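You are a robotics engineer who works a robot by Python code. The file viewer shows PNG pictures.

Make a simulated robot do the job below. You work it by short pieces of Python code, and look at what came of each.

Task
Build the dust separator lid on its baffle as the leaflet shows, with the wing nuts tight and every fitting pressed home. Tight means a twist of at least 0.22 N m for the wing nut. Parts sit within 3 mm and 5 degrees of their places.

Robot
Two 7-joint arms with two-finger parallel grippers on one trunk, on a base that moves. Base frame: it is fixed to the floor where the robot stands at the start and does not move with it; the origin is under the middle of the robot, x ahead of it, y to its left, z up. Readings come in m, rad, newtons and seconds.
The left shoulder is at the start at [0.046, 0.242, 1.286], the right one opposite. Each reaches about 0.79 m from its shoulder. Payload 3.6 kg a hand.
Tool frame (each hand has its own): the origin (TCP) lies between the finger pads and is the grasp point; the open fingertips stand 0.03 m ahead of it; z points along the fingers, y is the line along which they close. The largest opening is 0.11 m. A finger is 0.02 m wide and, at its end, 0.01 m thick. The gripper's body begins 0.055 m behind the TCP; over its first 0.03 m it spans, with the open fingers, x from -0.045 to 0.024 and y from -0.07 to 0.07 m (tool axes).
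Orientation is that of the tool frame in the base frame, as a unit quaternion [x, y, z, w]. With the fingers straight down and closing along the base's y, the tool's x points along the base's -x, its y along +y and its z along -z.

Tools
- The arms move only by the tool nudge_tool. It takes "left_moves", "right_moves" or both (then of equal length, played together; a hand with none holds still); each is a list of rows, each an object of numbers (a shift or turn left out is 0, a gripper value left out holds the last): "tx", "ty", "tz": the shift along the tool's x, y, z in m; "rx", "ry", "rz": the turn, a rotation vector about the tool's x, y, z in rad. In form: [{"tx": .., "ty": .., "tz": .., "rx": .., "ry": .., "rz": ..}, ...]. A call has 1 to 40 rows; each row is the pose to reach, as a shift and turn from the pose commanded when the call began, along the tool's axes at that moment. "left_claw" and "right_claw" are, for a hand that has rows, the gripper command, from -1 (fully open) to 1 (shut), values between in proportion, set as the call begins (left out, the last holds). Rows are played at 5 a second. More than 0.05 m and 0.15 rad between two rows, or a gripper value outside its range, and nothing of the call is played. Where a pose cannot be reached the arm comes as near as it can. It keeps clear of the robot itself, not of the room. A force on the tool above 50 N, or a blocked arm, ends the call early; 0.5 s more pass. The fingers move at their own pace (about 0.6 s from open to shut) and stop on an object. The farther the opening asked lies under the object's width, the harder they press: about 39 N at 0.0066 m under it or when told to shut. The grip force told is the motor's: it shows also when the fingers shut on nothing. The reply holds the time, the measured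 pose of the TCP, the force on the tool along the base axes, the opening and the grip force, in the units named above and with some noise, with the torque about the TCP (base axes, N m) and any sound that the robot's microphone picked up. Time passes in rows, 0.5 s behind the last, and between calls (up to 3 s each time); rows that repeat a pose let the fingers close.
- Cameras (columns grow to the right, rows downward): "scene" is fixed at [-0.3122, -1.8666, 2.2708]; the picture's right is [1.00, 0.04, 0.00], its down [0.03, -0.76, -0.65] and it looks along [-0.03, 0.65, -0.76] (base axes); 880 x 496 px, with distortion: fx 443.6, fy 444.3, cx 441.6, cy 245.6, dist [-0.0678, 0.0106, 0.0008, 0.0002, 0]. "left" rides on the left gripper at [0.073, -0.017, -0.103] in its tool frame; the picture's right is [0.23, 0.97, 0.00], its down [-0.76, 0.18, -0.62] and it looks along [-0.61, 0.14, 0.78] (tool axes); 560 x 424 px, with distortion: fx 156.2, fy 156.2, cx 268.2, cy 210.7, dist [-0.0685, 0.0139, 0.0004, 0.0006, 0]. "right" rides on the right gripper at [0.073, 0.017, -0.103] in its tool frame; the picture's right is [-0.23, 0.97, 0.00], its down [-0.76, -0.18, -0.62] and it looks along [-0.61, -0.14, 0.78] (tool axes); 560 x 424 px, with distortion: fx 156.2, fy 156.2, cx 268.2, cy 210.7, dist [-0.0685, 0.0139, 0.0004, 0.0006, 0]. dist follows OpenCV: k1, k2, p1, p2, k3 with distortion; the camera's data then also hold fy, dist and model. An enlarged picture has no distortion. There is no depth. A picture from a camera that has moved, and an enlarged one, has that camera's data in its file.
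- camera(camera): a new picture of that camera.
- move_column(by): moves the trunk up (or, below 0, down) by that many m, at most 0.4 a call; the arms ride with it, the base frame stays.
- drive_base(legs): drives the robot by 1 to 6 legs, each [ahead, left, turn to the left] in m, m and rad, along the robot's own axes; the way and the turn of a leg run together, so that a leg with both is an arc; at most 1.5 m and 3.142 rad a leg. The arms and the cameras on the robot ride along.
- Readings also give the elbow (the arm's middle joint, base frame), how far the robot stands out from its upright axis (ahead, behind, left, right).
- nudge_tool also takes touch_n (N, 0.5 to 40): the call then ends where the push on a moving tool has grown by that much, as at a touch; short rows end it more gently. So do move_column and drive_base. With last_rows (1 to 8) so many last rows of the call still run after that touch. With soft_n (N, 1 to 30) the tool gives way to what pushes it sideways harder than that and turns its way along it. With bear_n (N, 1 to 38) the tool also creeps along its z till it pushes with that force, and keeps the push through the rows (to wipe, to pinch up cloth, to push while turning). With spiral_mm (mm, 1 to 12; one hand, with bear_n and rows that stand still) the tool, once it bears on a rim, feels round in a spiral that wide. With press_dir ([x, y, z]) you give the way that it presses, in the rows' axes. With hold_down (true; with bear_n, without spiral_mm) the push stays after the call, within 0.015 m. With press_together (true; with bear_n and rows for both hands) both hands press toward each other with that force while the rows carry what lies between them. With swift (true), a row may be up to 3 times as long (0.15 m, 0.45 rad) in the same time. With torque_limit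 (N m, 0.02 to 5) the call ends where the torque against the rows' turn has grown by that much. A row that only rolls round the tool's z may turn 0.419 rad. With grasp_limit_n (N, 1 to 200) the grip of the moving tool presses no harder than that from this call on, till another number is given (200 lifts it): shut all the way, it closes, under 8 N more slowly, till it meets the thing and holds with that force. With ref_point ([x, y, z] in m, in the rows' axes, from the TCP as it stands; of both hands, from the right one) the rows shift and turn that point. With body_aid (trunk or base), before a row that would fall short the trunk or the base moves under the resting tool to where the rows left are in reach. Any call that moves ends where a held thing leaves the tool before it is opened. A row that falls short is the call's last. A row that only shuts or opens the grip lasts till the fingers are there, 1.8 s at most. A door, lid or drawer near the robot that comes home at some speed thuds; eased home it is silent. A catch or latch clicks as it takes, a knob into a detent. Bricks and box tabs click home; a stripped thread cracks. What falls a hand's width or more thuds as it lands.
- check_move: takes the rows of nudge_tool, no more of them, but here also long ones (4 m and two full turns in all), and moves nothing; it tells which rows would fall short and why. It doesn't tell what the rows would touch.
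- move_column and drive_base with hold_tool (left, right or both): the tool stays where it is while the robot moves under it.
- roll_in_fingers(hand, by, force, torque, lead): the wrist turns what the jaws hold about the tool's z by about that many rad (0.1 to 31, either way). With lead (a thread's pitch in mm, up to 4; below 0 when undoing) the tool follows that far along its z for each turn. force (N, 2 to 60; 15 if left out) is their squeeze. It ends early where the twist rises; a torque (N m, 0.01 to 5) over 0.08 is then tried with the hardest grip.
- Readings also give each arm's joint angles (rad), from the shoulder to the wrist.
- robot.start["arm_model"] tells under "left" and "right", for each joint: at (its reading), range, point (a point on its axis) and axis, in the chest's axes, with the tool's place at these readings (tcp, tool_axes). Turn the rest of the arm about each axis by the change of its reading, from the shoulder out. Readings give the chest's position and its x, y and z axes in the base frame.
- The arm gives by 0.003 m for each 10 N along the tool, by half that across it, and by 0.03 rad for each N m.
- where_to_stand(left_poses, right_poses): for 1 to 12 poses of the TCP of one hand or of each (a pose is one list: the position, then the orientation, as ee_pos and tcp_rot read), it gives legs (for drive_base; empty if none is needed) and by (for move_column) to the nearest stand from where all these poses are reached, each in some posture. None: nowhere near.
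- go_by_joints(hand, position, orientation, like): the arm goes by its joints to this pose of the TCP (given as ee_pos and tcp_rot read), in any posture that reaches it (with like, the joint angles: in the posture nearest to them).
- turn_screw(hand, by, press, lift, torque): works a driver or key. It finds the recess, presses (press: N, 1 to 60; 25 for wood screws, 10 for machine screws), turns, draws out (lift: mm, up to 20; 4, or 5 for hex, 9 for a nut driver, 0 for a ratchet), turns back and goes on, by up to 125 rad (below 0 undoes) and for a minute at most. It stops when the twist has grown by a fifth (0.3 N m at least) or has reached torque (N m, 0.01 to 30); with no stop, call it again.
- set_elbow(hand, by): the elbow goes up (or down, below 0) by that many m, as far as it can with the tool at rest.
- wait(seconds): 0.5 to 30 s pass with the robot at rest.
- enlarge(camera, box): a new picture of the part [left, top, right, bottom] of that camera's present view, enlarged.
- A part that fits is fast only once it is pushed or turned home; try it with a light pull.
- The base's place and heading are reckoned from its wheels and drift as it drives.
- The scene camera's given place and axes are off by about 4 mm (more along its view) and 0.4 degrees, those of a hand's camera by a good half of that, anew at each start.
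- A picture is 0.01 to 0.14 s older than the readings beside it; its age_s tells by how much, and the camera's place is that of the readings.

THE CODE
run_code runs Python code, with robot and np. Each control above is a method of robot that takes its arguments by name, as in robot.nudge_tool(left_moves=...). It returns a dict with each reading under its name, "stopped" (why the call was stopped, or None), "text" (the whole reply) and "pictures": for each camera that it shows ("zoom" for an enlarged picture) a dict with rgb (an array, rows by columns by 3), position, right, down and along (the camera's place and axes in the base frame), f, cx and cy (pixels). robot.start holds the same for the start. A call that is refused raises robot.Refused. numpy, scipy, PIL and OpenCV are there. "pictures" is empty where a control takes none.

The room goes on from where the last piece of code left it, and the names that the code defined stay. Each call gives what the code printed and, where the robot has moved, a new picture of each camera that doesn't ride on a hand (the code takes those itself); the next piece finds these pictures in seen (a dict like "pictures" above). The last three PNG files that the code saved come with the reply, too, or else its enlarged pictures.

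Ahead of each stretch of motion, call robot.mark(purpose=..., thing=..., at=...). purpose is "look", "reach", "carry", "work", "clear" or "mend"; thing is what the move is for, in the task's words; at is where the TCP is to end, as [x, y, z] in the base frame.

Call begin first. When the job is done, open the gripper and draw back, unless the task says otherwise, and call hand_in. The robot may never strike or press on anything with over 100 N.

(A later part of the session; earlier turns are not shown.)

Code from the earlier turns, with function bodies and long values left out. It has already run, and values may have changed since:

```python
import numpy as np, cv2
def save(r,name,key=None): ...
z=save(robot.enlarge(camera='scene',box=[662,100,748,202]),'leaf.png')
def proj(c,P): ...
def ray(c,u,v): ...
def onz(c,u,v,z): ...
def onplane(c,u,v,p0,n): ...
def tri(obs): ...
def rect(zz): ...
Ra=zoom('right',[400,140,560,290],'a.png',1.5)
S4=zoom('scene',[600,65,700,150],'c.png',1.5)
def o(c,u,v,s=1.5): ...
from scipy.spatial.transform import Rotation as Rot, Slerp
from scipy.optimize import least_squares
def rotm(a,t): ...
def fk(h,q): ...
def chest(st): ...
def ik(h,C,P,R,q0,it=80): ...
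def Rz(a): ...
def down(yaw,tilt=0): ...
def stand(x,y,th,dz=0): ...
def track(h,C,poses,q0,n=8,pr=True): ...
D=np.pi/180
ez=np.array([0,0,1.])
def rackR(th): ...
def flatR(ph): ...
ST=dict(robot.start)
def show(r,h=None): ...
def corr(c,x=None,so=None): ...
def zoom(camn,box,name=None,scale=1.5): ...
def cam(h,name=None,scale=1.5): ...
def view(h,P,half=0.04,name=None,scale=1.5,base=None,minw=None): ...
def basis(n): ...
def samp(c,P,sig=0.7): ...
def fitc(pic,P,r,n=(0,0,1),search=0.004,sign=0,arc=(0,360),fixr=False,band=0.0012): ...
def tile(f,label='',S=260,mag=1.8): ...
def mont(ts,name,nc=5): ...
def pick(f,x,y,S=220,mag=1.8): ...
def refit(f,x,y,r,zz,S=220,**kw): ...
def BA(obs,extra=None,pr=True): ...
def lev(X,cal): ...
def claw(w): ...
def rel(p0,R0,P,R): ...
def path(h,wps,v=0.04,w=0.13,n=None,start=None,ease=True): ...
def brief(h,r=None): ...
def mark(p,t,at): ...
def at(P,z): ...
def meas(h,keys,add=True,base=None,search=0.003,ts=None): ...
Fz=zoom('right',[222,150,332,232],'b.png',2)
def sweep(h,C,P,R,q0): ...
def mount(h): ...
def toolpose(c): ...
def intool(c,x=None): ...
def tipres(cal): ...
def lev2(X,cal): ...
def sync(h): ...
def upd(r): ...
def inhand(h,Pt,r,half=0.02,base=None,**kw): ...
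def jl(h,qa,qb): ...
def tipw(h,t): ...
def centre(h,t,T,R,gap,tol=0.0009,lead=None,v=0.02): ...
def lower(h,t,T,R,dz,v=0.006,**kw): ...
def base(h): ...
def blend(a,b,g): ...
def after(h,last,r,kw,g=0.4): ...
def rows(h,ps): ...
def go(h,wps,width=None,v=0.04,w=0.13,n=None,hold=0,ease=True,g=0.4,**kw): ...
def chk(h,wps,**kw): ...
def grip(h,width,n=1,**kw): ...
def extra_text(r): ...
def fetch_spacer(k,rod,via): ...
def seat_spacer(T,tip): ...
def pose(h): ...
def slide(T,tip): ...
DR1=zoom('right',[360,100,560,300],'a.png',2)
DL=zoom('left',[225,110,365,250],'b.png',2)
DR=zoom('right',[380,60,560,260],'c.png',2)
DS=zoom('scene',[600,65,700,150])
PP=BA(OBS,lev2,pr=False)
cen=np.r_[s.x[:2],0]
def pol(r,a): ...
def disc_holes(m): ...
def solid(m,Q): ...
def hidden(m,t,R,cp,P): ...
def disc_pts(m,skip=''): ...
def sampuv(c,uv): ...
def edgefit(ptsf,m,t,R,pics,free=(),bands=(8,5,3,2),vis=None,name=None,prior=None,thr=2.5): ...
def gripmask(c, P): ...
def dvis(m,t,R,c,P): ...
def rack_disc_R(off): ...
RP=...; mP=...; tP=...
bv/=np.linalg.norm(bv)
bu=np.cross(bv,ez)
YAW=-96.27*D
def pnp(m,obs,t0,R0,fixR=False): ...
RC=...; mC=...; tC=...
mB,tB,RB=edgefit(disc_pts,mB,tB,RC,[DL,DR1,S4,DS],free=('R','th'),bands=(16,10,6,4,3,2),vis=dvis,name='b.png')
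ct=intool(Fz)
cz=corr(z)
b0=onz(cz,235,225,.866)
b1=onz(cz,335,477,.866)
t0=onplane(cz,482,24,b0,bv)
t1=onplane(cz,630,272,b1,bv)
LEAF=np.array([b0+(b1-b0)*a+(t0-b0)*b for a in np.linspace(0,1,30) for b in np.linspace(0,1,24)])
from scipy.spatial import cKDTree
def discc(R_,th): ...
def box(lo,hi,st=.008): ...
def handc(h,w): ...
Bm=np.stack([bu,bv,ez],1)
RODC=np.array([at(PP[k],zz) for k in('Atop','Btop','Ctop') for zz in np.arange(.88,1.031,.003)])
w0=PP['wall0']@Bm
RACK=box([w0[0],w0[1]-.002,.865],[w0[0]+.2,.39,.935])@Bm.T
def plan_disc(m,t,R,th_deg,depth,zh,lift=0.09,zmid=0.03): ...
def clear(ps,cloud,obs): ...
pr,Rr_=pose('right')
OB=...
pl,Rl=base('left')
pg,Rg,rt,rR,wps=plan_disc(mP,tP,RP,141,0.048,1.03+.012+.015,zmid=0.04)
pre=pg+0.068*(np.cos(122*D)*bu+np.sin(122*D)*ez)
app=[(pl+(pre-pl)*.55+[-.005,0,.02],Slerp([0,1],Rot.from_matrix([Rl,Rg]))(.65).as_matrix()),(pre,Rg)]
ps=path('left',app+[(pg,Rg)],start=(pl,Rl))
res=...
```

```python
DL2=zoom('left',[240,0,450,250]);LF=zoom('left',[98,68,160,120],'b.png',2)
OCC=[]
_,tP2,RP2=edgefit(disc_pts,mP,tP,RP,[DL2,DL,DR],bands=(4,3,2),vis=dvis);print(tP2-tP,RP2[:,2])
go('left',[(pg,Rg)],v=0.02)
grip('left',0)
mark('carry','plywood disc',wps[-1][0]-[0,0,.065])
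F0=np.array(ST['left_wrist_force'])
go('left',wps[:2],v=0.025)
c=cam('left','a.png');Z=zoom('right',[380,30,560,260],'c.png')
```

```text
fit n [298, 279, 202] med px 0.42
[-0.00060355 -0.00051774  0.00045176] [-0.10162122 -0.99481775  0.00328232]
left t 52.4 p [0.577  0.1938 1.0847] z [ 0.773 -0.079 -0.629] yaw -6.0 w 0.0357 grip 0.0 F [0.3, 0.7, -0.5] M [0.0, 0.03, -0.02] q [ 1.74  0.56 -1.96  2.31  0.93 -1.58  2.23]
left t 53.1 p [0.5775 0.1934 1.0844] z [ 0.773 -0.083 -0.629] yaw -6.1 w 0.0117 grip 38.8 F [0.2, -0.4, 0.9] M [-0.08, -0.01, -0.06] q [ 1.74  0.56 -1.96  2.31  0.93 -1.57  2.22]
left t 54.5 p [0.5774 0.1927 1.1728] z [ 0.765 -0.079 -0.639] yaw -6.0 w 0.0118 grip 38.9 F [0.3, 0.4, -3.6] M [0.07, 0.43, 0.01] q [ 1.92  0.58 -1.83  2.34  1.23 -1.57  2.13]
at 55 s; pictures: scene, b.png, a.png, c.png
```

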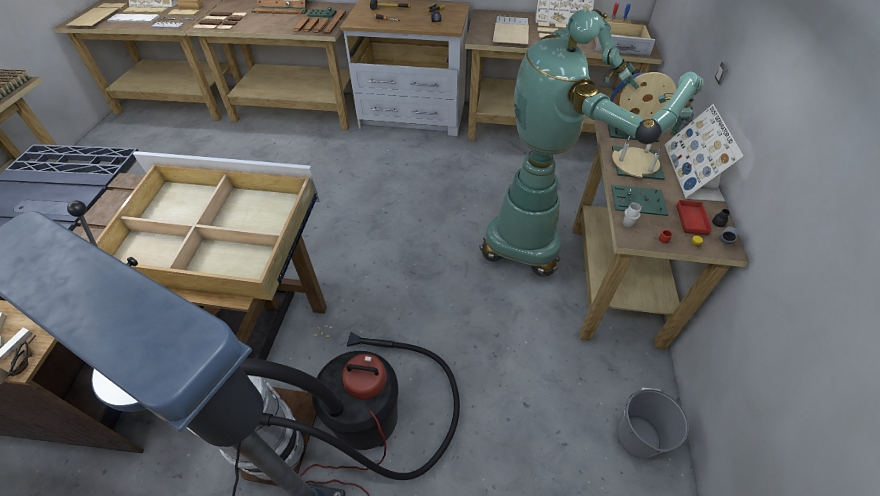

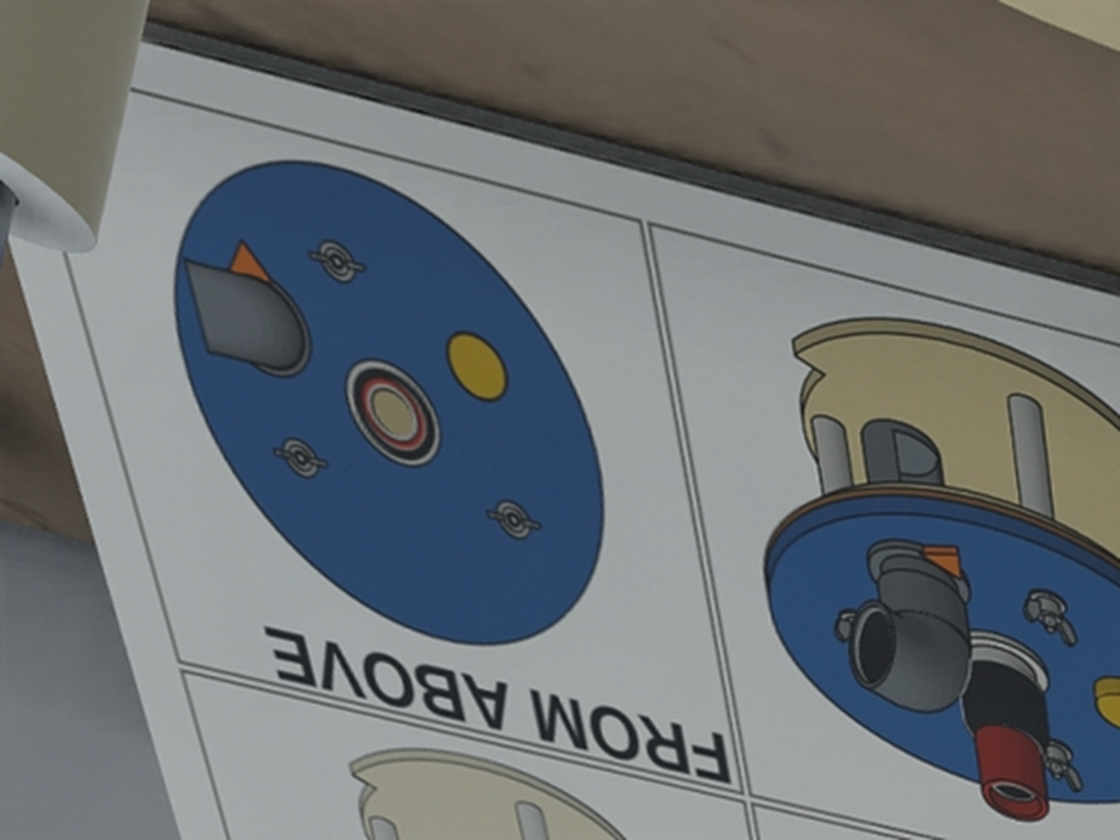

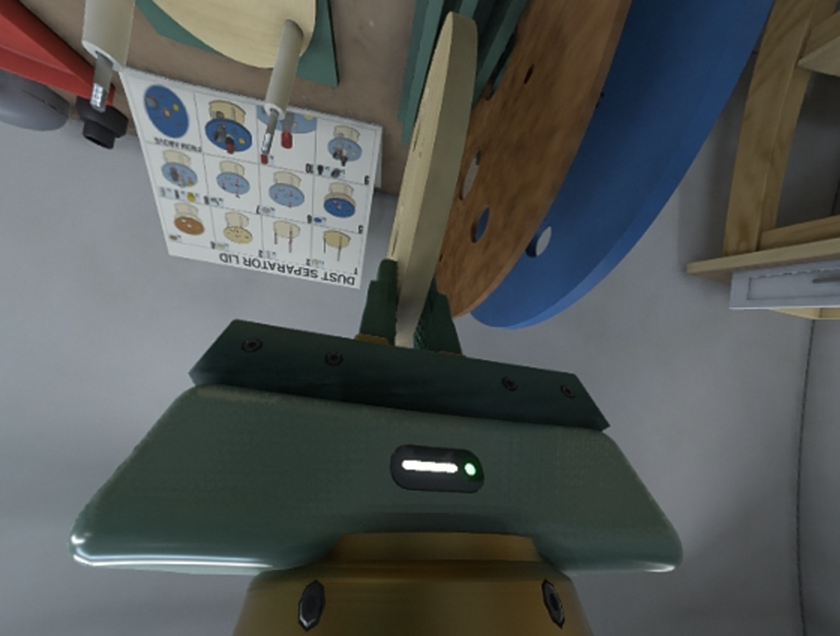

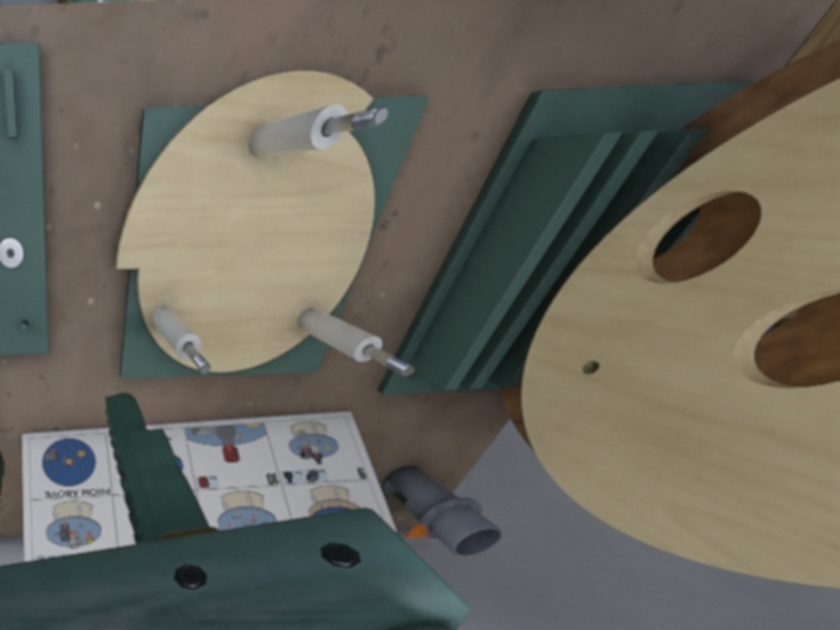

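```python
def discpred(): p,R=pose('left');return p+R@rt,R@rR
t_,R_=discpred();ZL=zoom('left',[220,0,350,240])
_,t2,R2_=edgefit(disc_pts,mP,t_,R_,[Z,ZL],bands=(8,5,3,2),vis=dvis);print('slip',((t2-t_)*1000).round(1),np.degrees(Rot.from_matrix(R_.T@R2_).as_rotvec()).round(2))
ts=[];MR=meas('right',['Atop','Btop','Ctop','w1','w3'],ts=ts,add=False);mont(ts,'c.png')
if np.linalg.norm(t2-t_)<0.006:
    w2=wps[2:];w2[-1]=(w2[-1][0]+[0,0,.006],w2[-1][1])
    go('left',w2,v=0.03,w=0.1)
    c=cam('left','a.png');cr=cam('right','b.png')
```

```text
fit n [156, 215] med px 0.26
slip [-0.1 -0.1 -0.3] [-0.24 -0.41 -0.32]
right Atop [-1.   0.9  0. ] 3.0 0.03
right Btop [-1.7  1.   0. ] 3.0 0.06
right Ctop [-0.8  0.9  0. ] 3.0 0.06
right w1 [-0.2  0.9  0. ] 12.08 0.05
right w3 [-0.3  1.   0. ] 12.06 0.05
left t 59.2 p [0.5459 0.0348 1.0578] z [ 0.706 -0.708 -0.005] yaw -21.8 w 0.0118 grip 39.2 F [-0.2, -0.8, -4.7] M [0.32, 0.34, -0.01] q [ 0.46  0.4  -1.15  2.03 -0.28 -0.42  2.56]
at 59 s; pictures: scene, c.png, a.png, b.png
```

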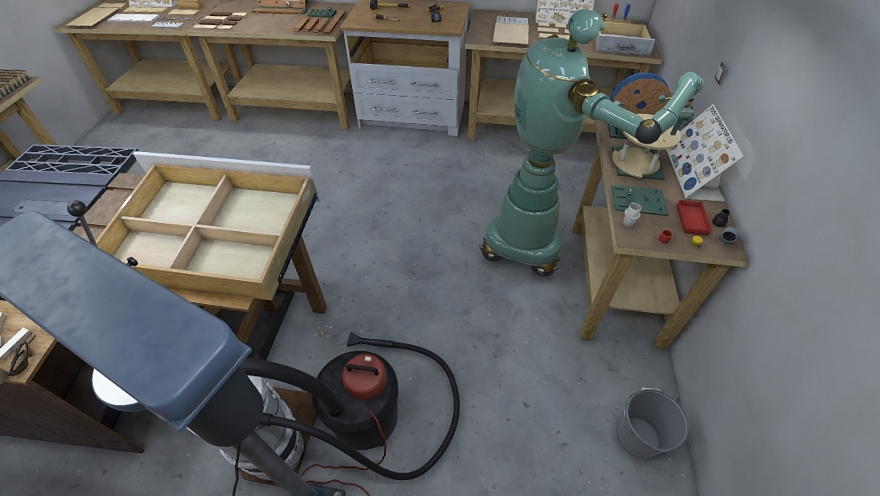

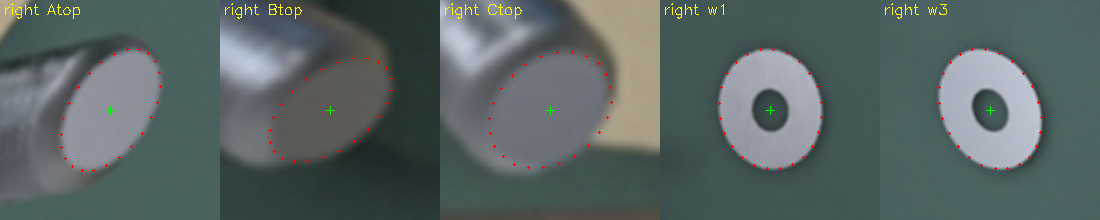

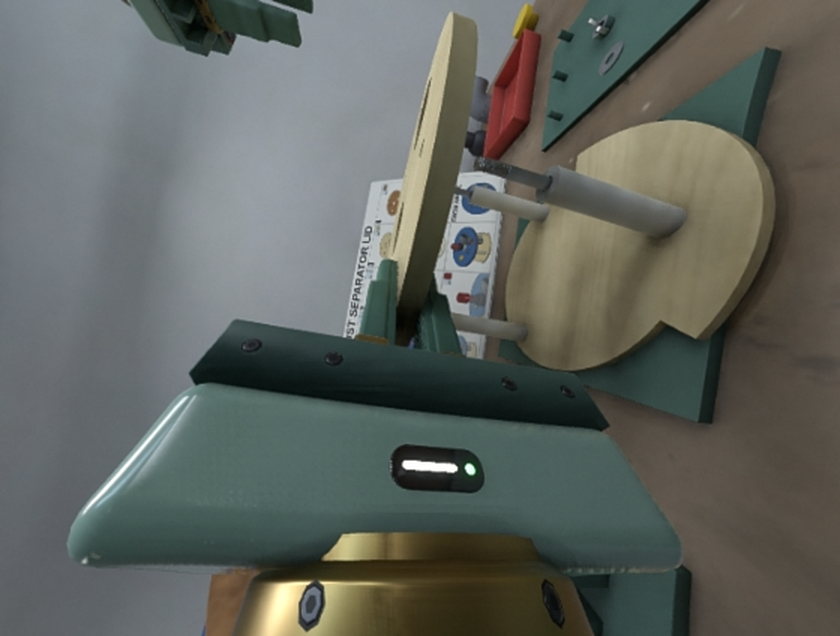

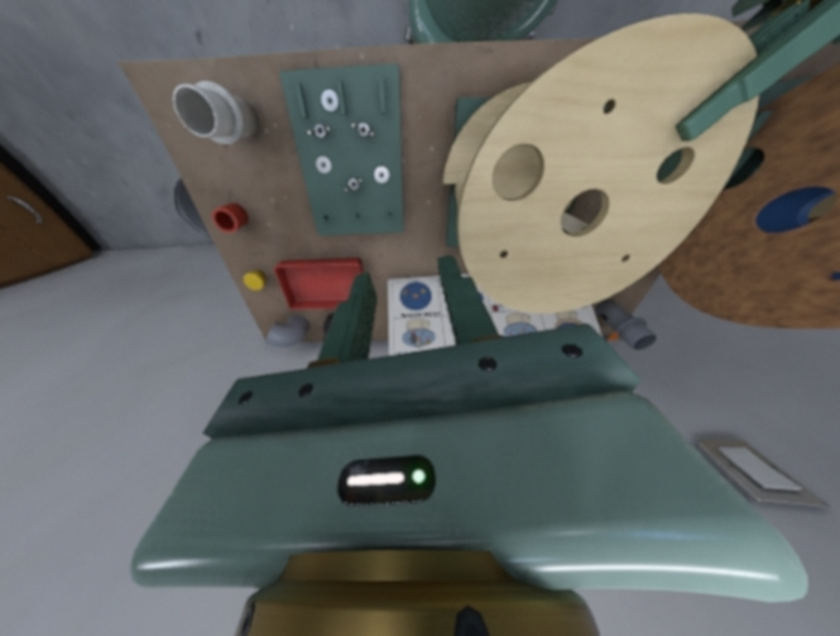

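```python
REFW={k:MR[k]['P'] for k in('w1','w3')};RODR=np.array([MR[k]['P'] for k in('Atop','Btop','Ctop')])
def shifted(pic,d):
    q=dict(pic);q['position']=pic['position']+d;return q
def disc_now(m,t0,R0,free=(),name='a.png',bands=(10,6,4,2,1.5)):
    b=cam('right');d=np.mean([REFW[k]-fitc(view('right',REFW[k],.02,base=b),REFW[k],.012,search=.003)['P'] for k in REFW],0)
    zs=[shifted(zoom('right',bx),d) for bx in ([300,0,520,165],[300,100,460,220])]
    zl=zoom('left',[220,0,350,240])
    mm,t,R=edgefit(disc_pts,m,t0,R0,zs+[zl],free=free,bands=bands,vis=dvis,name=name)
    H=disc_holes(mm);hs=np.array([t+R@np.r_[H[k][0],-m['th']] for k in 'ABC'])
    print('cam shift',(d*1000).round(1),'centre',t.round(4),'normal',R[:,2].round(4),'yaw %.2f'%np.degrees(np.arctan2(R[1,0],R[0,0])));print('hole-rod mm',((hs-RODR)*1000).round(1).tolist())
    return mm,t,R
cenR=RODR.mean(0)-np.mean([Rz(YAW)@np.r_[disc_holes(mP)[k][0],0] for k in 'ABC'],0)
Hh=np.array([disc_holes(mP)[k][0] for k in 'ABC']);a_=Hh-Hh.mean(0);b_=RODR[:,:2]-RODR[:,:2].mean(0)
YAWR=np.arctan2((a_[:,0]*b_[:,1]-a_[:,1]*b_[:,0]).sum(),(a_*b_).sum());print(cenR,YAWR/D,np.sqrt((b_**2).sum()/(a_**2).sum()))
t_,R_=discpred()
mm,t1,R1_=disc_now(mP,t_,R_,free=('R','ia','ir','pa','pr'))
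print({k:round(v,4) for k,v in mm.items()},t_,R_[:,2])
```

```text
[ 0.62824907 -0.04827419  1.02983335] -96.10684507706812 0.999363504581403
fit n [252, 255, 238] med px 0.25
cam shift [0.2 0.2 0. ] centre [ 0.6306 -0.05    1.0637] normal [-0.003  -0.0077  1.    ] yaw -95.91
hole-rod mm [[2.4, -2.0, 21.5], [2.2, -1.4, 22.6], [2.7, -1.6, 21.3]]
{'R': np.float64(0.1367), 'th': 0.012, 'rr': 0.092, 'rh': 0.0048, 'ro': 0.0253, 'rp': 0.0156, 'pr': np.float64(0.0849), 'pa': np.float64(211.9656), 'ir': np.float64(0.0919), 'ia': np.float64(334.9938)} [ 0.62966732 -0.04936862  1.06325463] [-0.00431024 -0.01075545  0.99993287]
at 59 s; pictures: a.png
```

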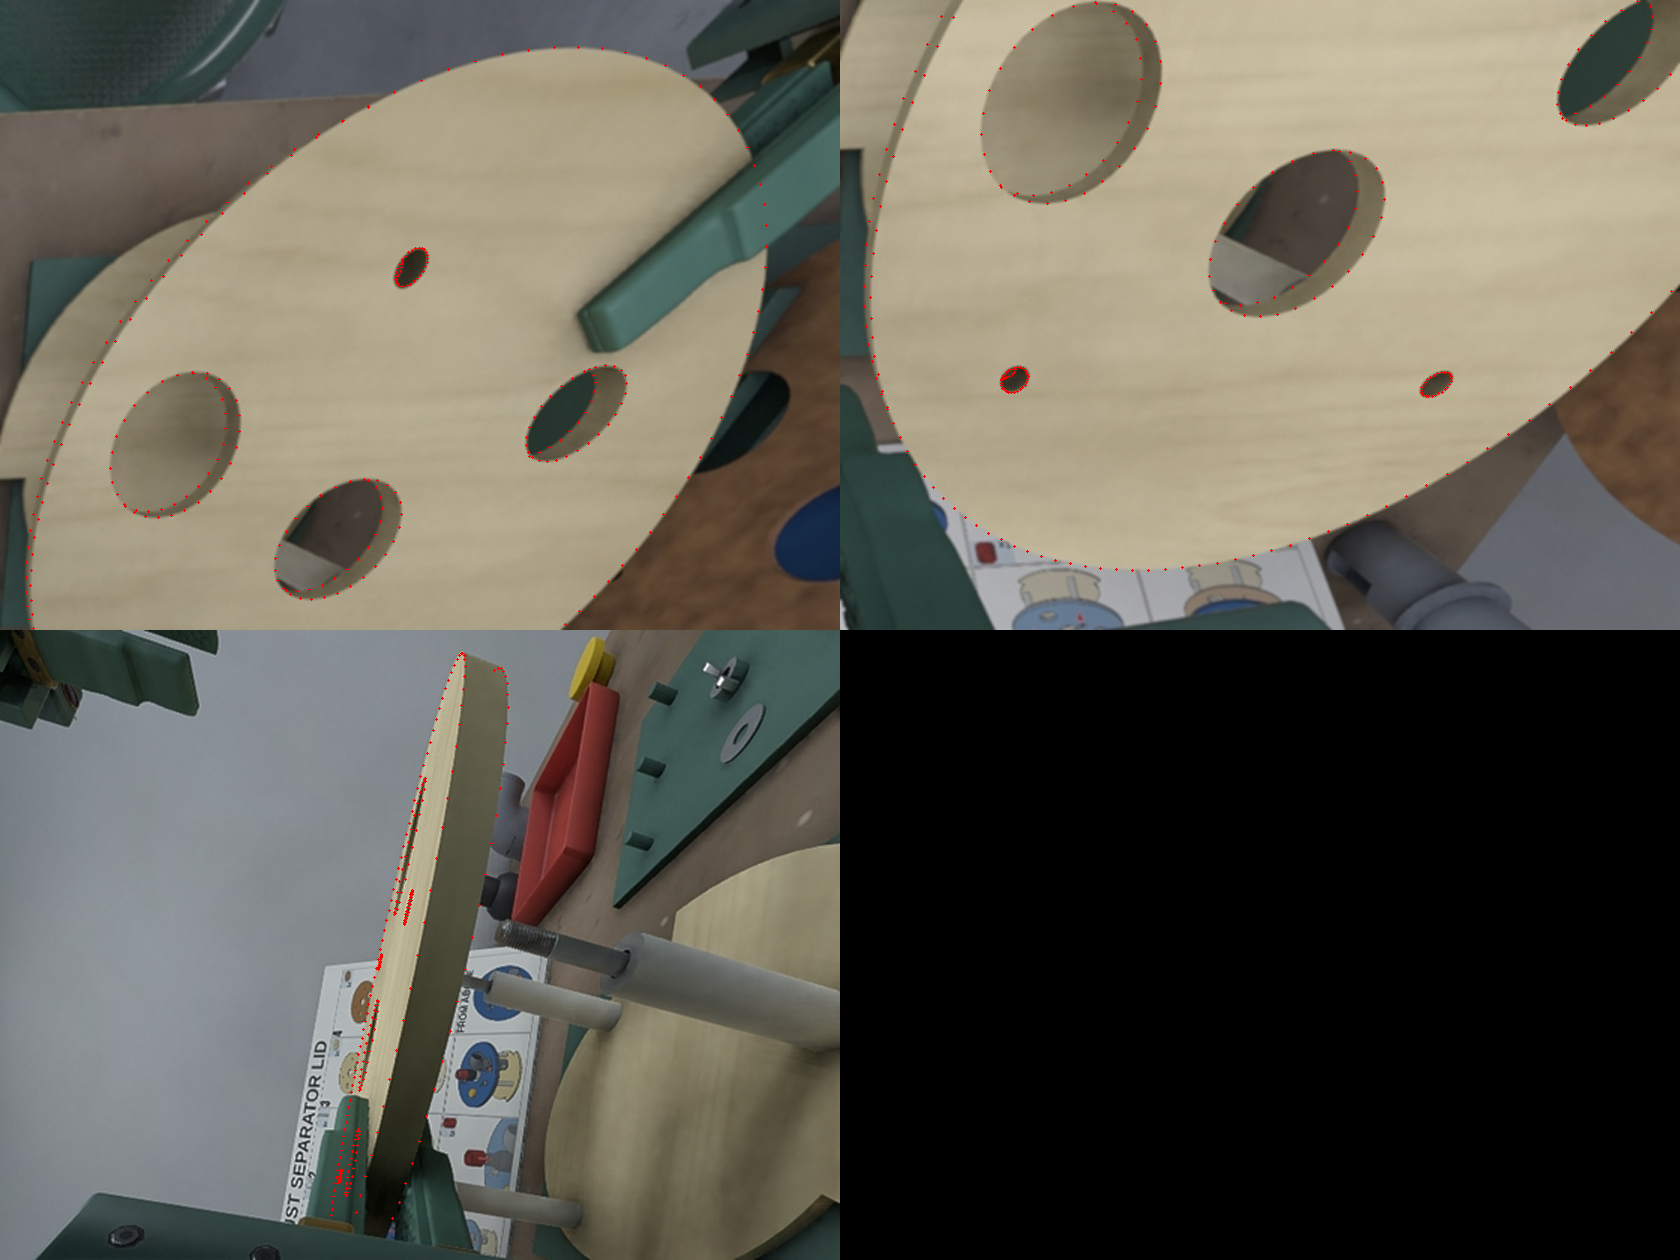

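```python
for m in (mP,mC,mB): m.update(pr=.085)
def disc_to(t,R,zt,zs=None,gain=1,**kw):
    p0,R0=base('left');dR=Rot.from_rotvec(gain*Rot.from_matrix(Rz(YAWR)@R.T).as_rotvec()).as_matrix();tt=t+gain*(at(cenR,t[2])-t)
    wp=[(at(tt,z_)+dR@(p0-t),dR@R0) for z_ in (zs or [])+[zt]]
    r=go('left',wp,**dict(dict(v=0.012,g=0),**kw));return at(tt,zt),dR@R,r
ZT=RODR[:,2].mean()
te,Re,_=disc_to(t1,R1_,ZT+.012+.003)
mm,t1,R1_=disc_now(mP,te,Re)
```

```text
left t 60.3 p [0.5432 0.0371 1.0379] z [ 0.705 -0.71   0.008] yaw -152.1 w 0.0118 grip 38.8 F [0.3, 0.0, -4.5] M [0.34, 0.37, -0.02] q [ 0.39  0.39 -1.1   1.98 -0.36 -0.31  2.54]
fit n [279, 252, 231] med px 0.25
cam shift [0.2 0.1 0. ] centre [ 0.6272 -0.0477  1.0454] normal [-0.0048  0.007   1.    ] yaw -96.06
hole-rod mm [[-1.0, 0.4, 3.1], [-1.0, 0.7, 3.3], [-0.9, 0.5, 4.3]]
at 60 s; pictures: scene, a.png
```

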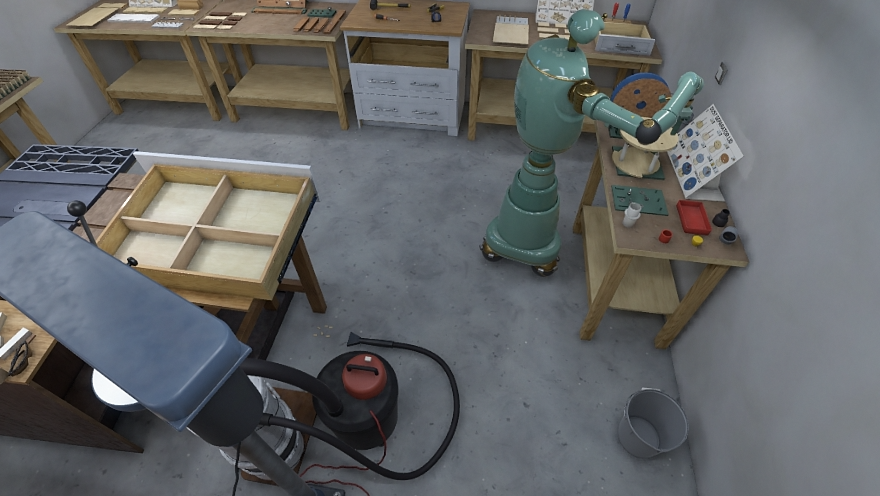

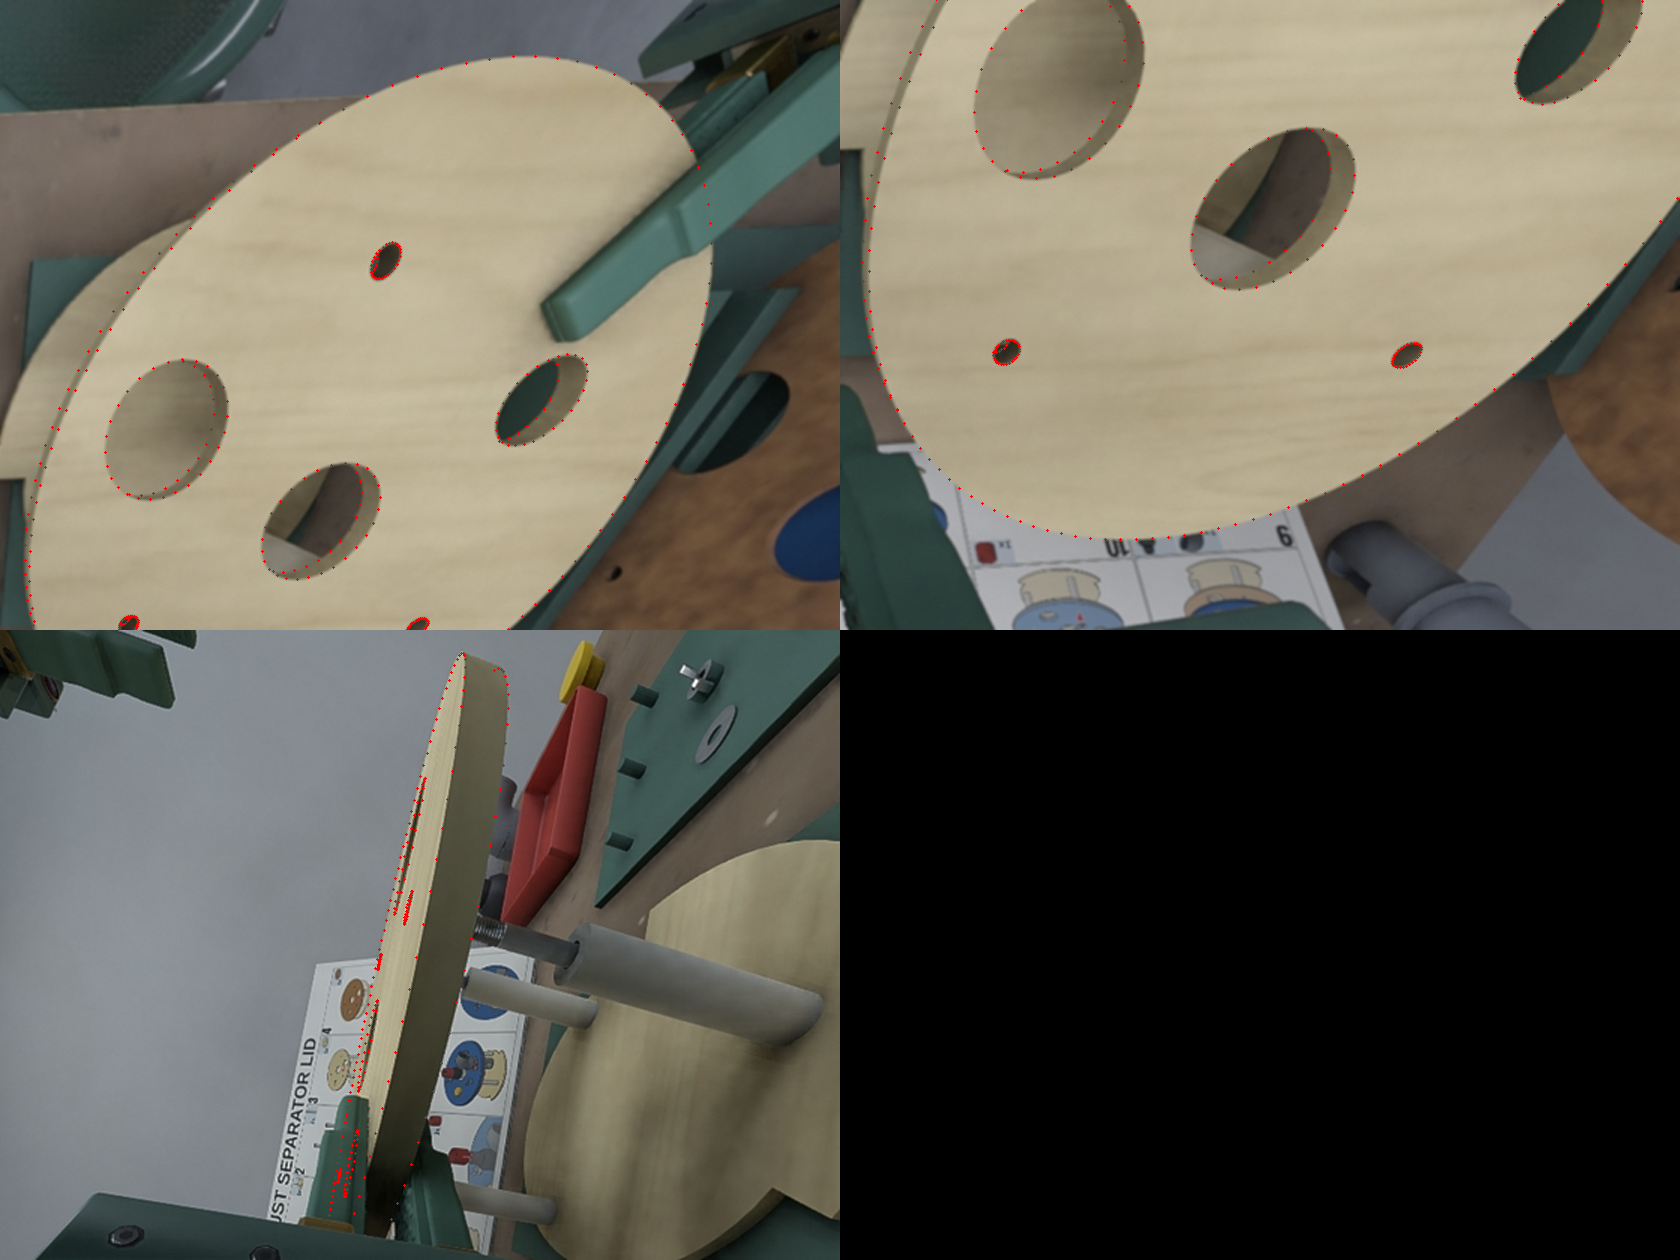

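```python
te,Re,r=disc_to(t1,R1_,ZT-0.004,zs=[ZT+.012+.001],gain=0.7,v=0.004,ease=False,touch_n=4)
p,R=pose('left');t_,R_=discpred()
mm,t1,R1_=disc_now(mP,t_,R_)
```

```text
left t 61.6 p [0.5439 0.0367 1.0197] z [ 0.702 -0.712  0.003] yaw -159.4 w 0.0118 grip 39.3 F [0.3, 0.1, -4.6] M [0.33, 0.35, 0.01] q [ 0.35  0.38 -1.08  1.92 -0.4  -0.24  2.52]
fit n [308, 255, 231] med px 0.25
cam shift [0.3 0.2 0. ] centre [ 0.6284 -0.0479  1.0268] normal [-0.0024  0.0031  1.    ] yaw -96.23
hole-rod mm [[0.2, 0.5, -15.2], [0.4, 0.3, -15.1], [-0.0, 0.2, -14.7]]
at 62 s; pictures: scene, a.png
```

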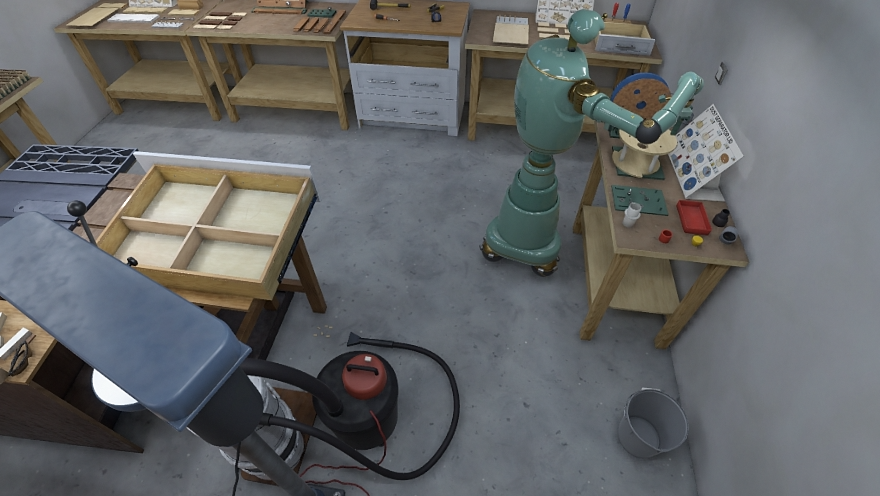

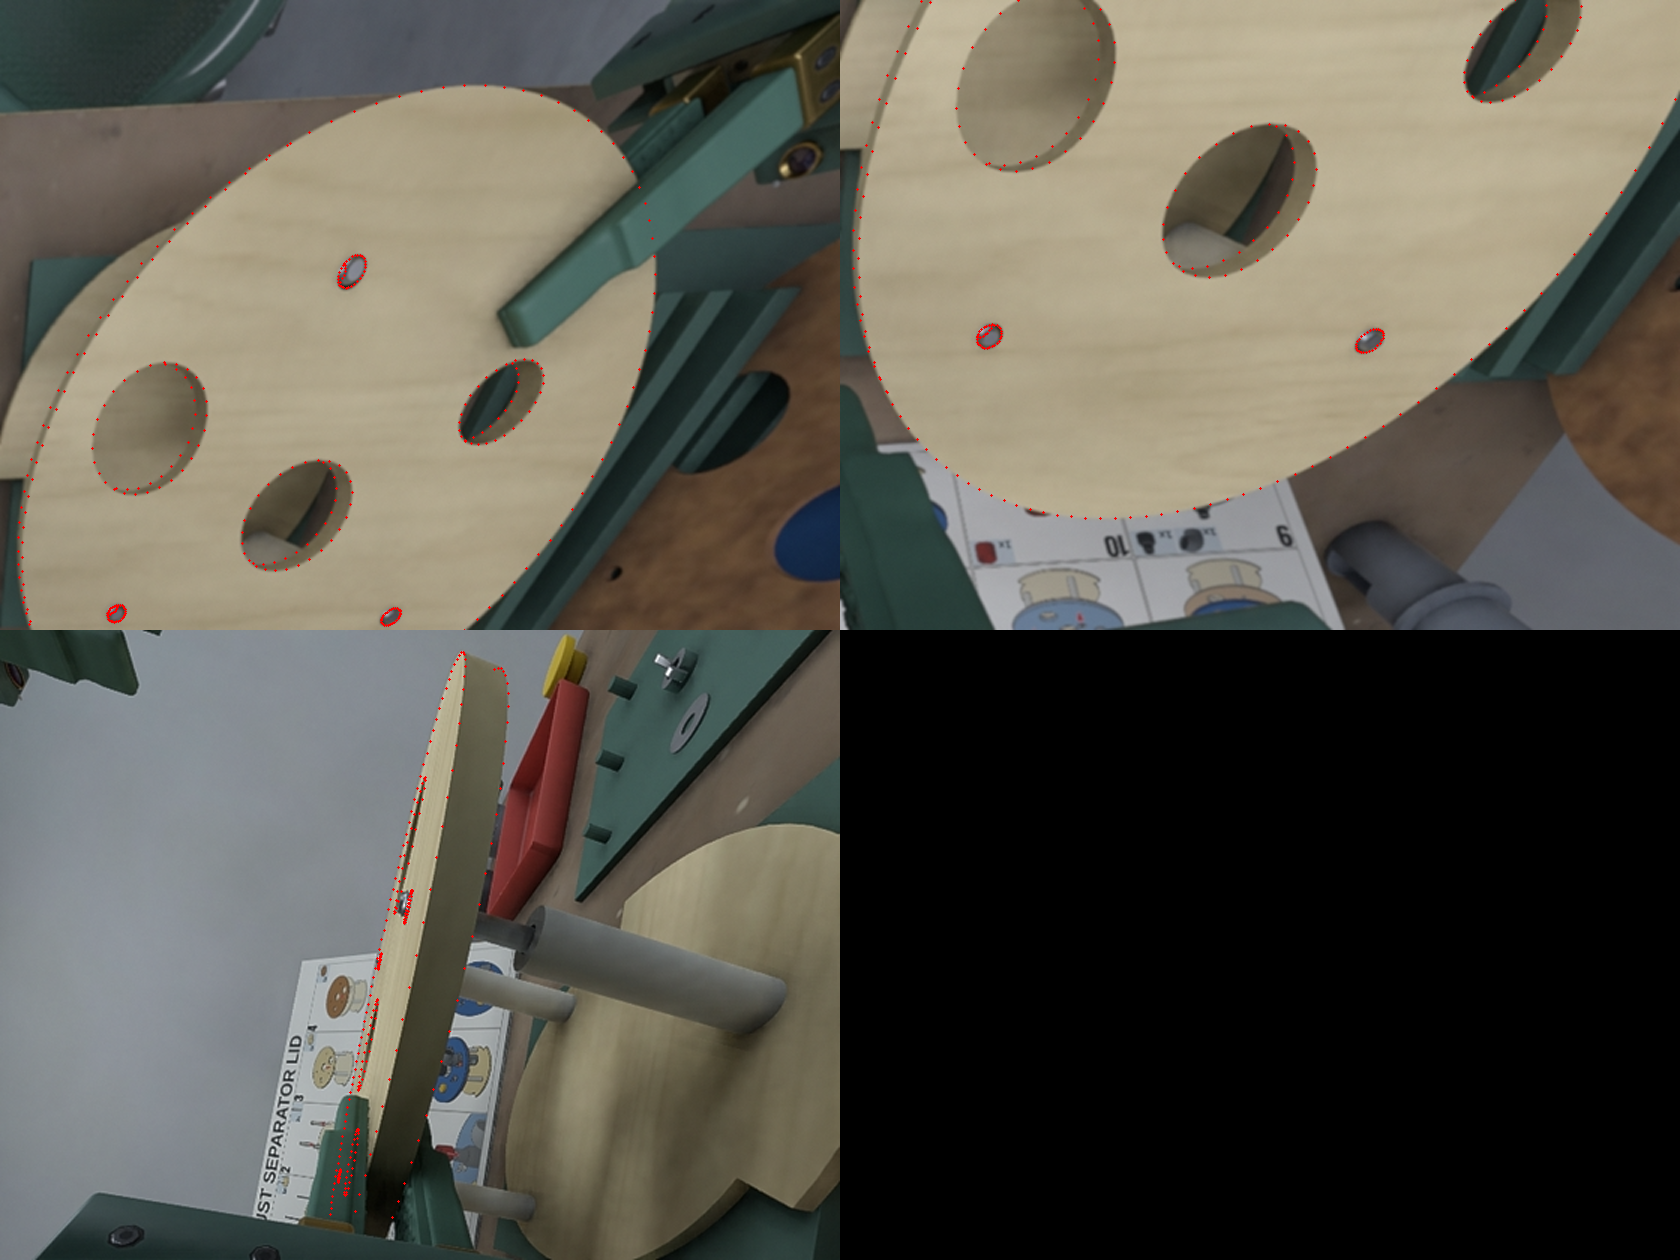

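```python
p0,R0_=base('left')
r=go('left',[(p0-[0,0,.039],R0_)],v=0.005,ease=False,touch_n=3.5)
CR=zoom('right',[420,40,560,240]);CS=zoom('scene',[600,65,690,135])
OCC=[(mP,tP,RP)]
mC.update(th=.004)
def fit_rack(m,t,R,old,new,occ_old,name,free=()):
    ids=[id(p['rgb']) for p in old]
    def vis(m,t,R,c,P):
        ok=~hidden(m,t,R,c['position'],P)&gripmask(c,P)
        if id(c['rgb']) in ids:
            for mm,tt,RR in occ_old: ok&=~hidden(mm,tt,RR,c['position'],P)
        return ok
    mm,t,R=edgefit(disc_pts,m,t,R,old+new,free=free,bands=(4,3,2,2,1.5,1.5),vis=vis,name=name)
    print({k:round(float(mm[k]),4) for k in free},t.round(4),(t@Bm).round(4),R.round(3));return mm,t,R
tC0,RC0=pnp(mC,[('A',o(DL,580,323,2)),('B',o(DL,415,682,2)),('P',o(DL,547,515,2)),('O',o(DL,471,503,2))],tP+bv*.055,RP,True)
mm,tC,RC=fit_rack(mC,tC0,RC0,[DL,DL2],[CR,CS],[(mP,tP,RP)],'a.png',free=('R','th','rh'))
OCC=[]
```

```text
left t 62.6 p [0.5451 0.038  1.0152] z [ 0.702 -0.712  0.002] yaw -163.3 w 0.0118 grip 38.8 F [-0.5, -1.1, -3.7] M [0.35, 0.34, -0.01] q [ 0.34  0.37 -1.07  1.91 -0.41 -0.22  2.5 ]
  >> ["stopped in row 3 (left hand): the force on the tool changed by as much as was asked; the commanded pose now lies on the row's line, as far along as the tool got"]
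pnp 0.8
fit n [206, 303, 195, 305] med px 0.46
{'R': 0.1498, 'th': 0.0047, 'rh': 0.0049} [0.6748 0.2373 1.0225] [0.6466 0.3058 1.0225] [[-0.003  0.995 -0.103]
 [-0.007 -0.103 -0.995]
 [-1.    -0.003  0.007]]
at 63 s; pictures: scene, a.png
```

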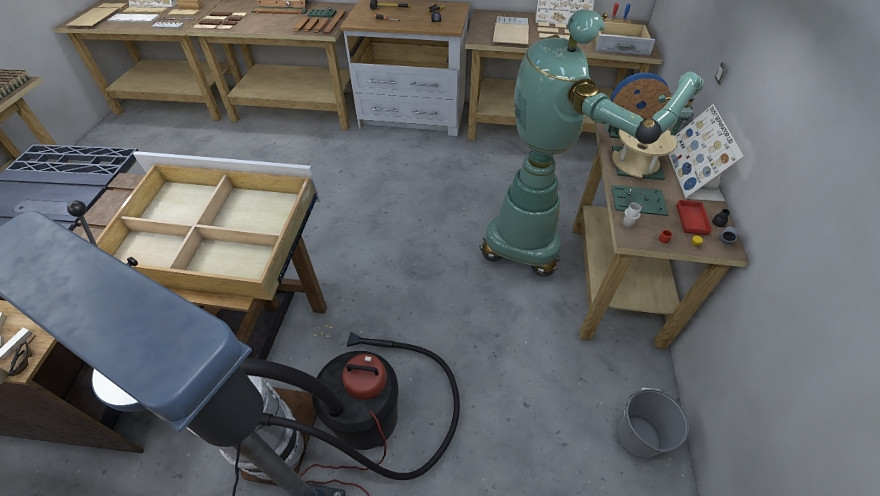

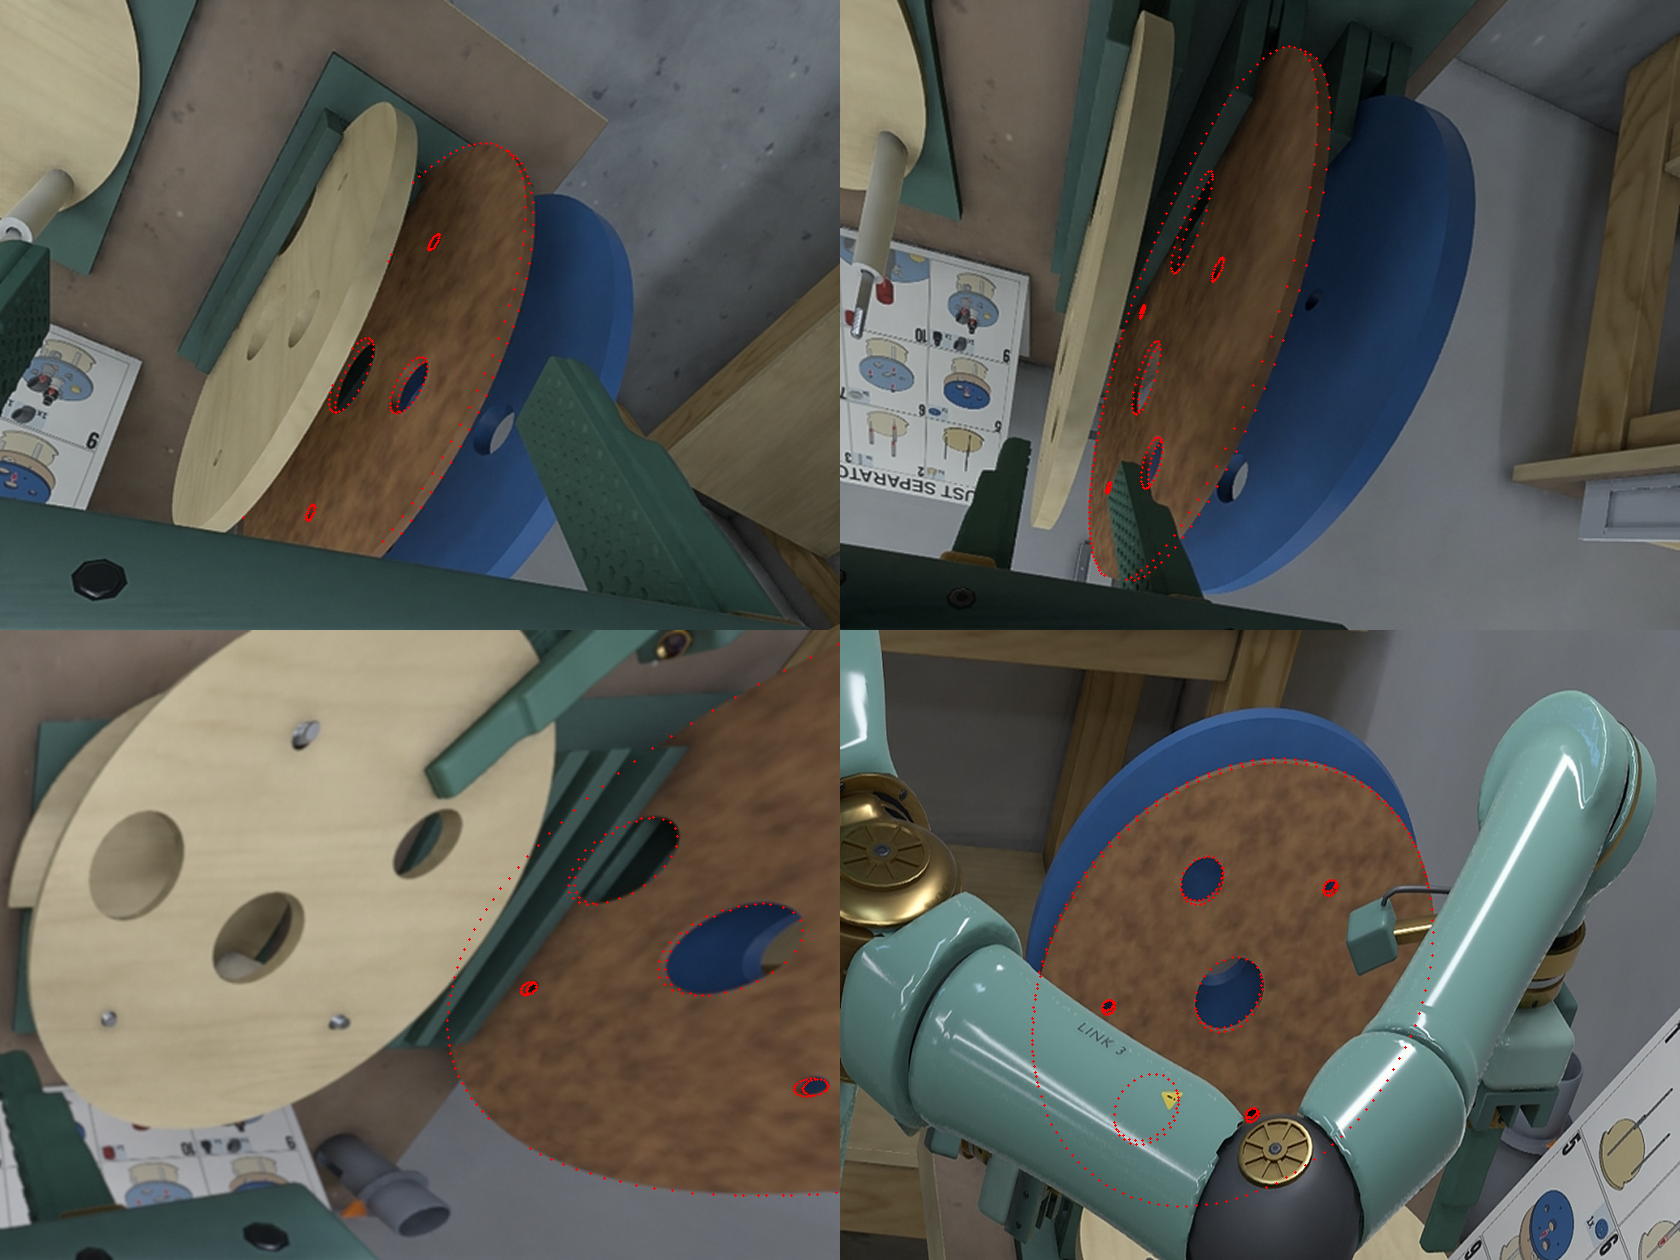

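```python
p0,R0_=base('left');t_,R_=discpred();print(t_)
dz=t_[2]-0.9935
r=go('left',[(p0-[0,0,dz-.001],R0_)],v=0.01,soft_n=7)
t_,R_=discpred();print(t_,R_[:,2])
```

```text
[ 0.62845071 -0.04648515  1.02146704]
left t 63.8 p [0.5444 0.0359 0.9896] z [ 0.702 -0.712  0.004] yaw -175.3 w 0.0117 grip 39.1 F [0.2, -0.2, -4.6] M [0.32, 0.35, 0.01] q [ 0.27  0.34 -1.02  1.82 -0.48 -0.11  2.45]
[ 0.62773955 -0.04855547  0.99604759] [-4.04910432e-04  4.87344741e-03  9.99988043e-01]
at 64 s; pictures: scene
```

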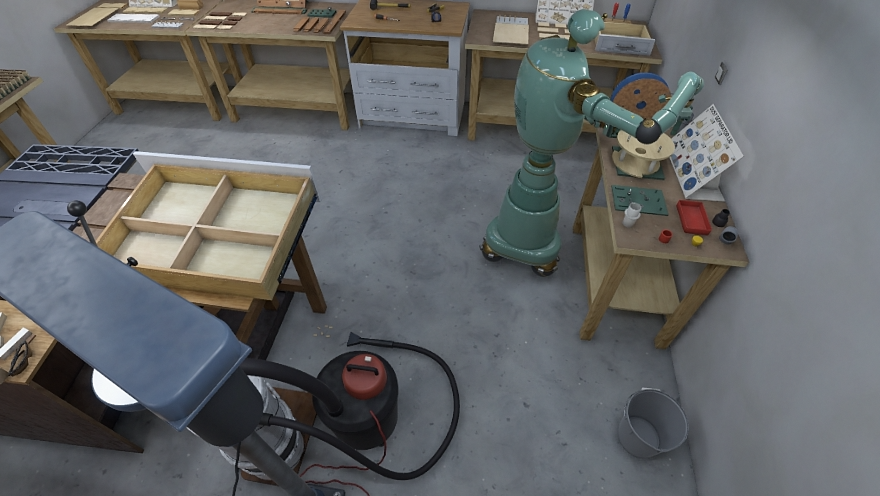

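```python
p0,R0_=base('left')
r=go('left',[(p0-[0,0,.0055],R0_)],n=2,ease=False)
print(discpred()[0])
mC.update(th=.005)
tB0=at(tC+bv*.0575,1.0225)
mB.update(R=.15,th=.012)
mm,tB,RB=fit_rack(mB,tB0,RP,[DL,DL2,CS],[],[(mP,tP,RP),(mC,tC,RC)],'a.png',free=())
PLY=at(cenR,.992)+discc(.137,.012)
OB=dict(rods=cKDTree(RODC),ply=cKDTree(PLY),blue=cKDTree(tB+discc(.15,.012)@RB.T),rhand=cKDTree(pr+handc('right',.042)@Rr_.T),rack=cKDTree(RACK),leaf=cKDTree(LEAF))
def sl(Ra,Rb,a): return Slerp([0,1],Rot.from_matrix([Ra,Rb]))(a).as_matrix()
def to_rack(pl,Rl,pg,Rg,back,th):
    pre=pg+0.045*(np.cos((th-12)*D)*bu+np.sin((th-12)*D)*ez);b=pl-Rl[:,2]*back
    return [(b,Rl),(b+(pre-b)*[.1,.3,.55],sl(Rl,Rg,.4)),(b+(pre-b)*[.6,.8,1.0]+[0,0,.012],sl(Rl,Rg,.85)),(pre,Rg)]
pl,Rl=base('left')
for th in (128,132):
    pg,Rg,rt2,rR2,wps=plan_disc(mC,tC,RC,th,0.026,ZT+.005+.02,zmid=0.04)
    app=to_rack(pl,Rl,pg,Rg,.062,th)
    ps=path('left',app+[(pg,Rg)],start=(pl,Rl));print(th,'approach',len(ps),clear(ps[2:],handc('left',.034),dict(OB,cork=cKDTree(tC+discc(.15,.005)@RC.T))))
    fin=[(wps[-1][0]-[0,0,.047],wps[-1][1]),(wps[-1][0]-[0,0,.057]-wps[-1][1][:,2]*.04,wps[-1][1])]
    ps=path('left',wps+fin,start=(pg,Rg),v=.03,w=.1);print(len(ps),'hand',clear(ps,handc('left',.012),OB));print('disc',clear(ps[3:-5],rt2+discc(.15,.005)@rR2.T,OB))
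    print(robot.check_move(left_moves=rows('left',path('left',app+[(pg,Rg)]+wps+fin,start=base('left'),n=40)))['text'])
```

```text
left t 64.5 p [0.5447 0.0367 0.986 ] z [ 0.702 -0.712  0.019] yaw -151.8 w 0.0117 grip 38.3 F [0.4, -0.4, 2.2] M [0.02, 0.14, -0.13] q [ 0.24  0.32 -0.99  1.8  -0.51 -0.06  2.44]
[ 0.62805685 -0.04767178  0.99429931]
fit n [96, 126, 104] med px 0.27
{} [0.6809 0.2911 1.0223] [0.6472 0.3599 1.0223] [[ 0.007  0.995 -0.102]
 [-0.008 -0.102 -0.995]
 [-1.     0.008  0.007]]
128 approach 16 {'rods': 0.121, 'ply': 0.027, 'blue': 0.013, 'rhand': 0.325, 'rack': 0.069, 'leaf': 0.303, 'cork': 0.014}
25 hand {'rods': 0.108, 'ply': 0.002, 'blue': 0.019, 'rhand': 0.292, 'rack': 0.016, 'leaf': 0.272}
disc {'rods': 0.041, 'ply': 0.07, 'blue': 0.054, 'rhand': 0.123, 'rack': 0.039, 'leaf': 0.128}
every row is in reach
132 approach 16 {'rods': 0.121, 'ply': 0.027, 'blue': 0.013, 'rhand': 0.327, 'rack': 0.069, 'leaf': 0.303, 'cork': 0.014}
25 hand {'rods': 0.102, 'ply': 0.002, 'blue': 0.025, 'rhand': 0.288, 'rack': 0.032, 'leaf': 0.279}
disc {'rods': 0.041, 'ply': 0.07, 'blue': 0.054, 'rhand': 0.123, 'rack': 0.039, 'leaf': 0.128}
left hand would fall short: row 11, 12 (row 11: joint 4 at its end (1 is at the shoulder); short by 0.024 m and 0.105 rad; another posture of the arm reaches the last pose; with body_aid the robot looks for a place from which the rows are in reach)
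at 64 s; pictures: scene, a.png
```

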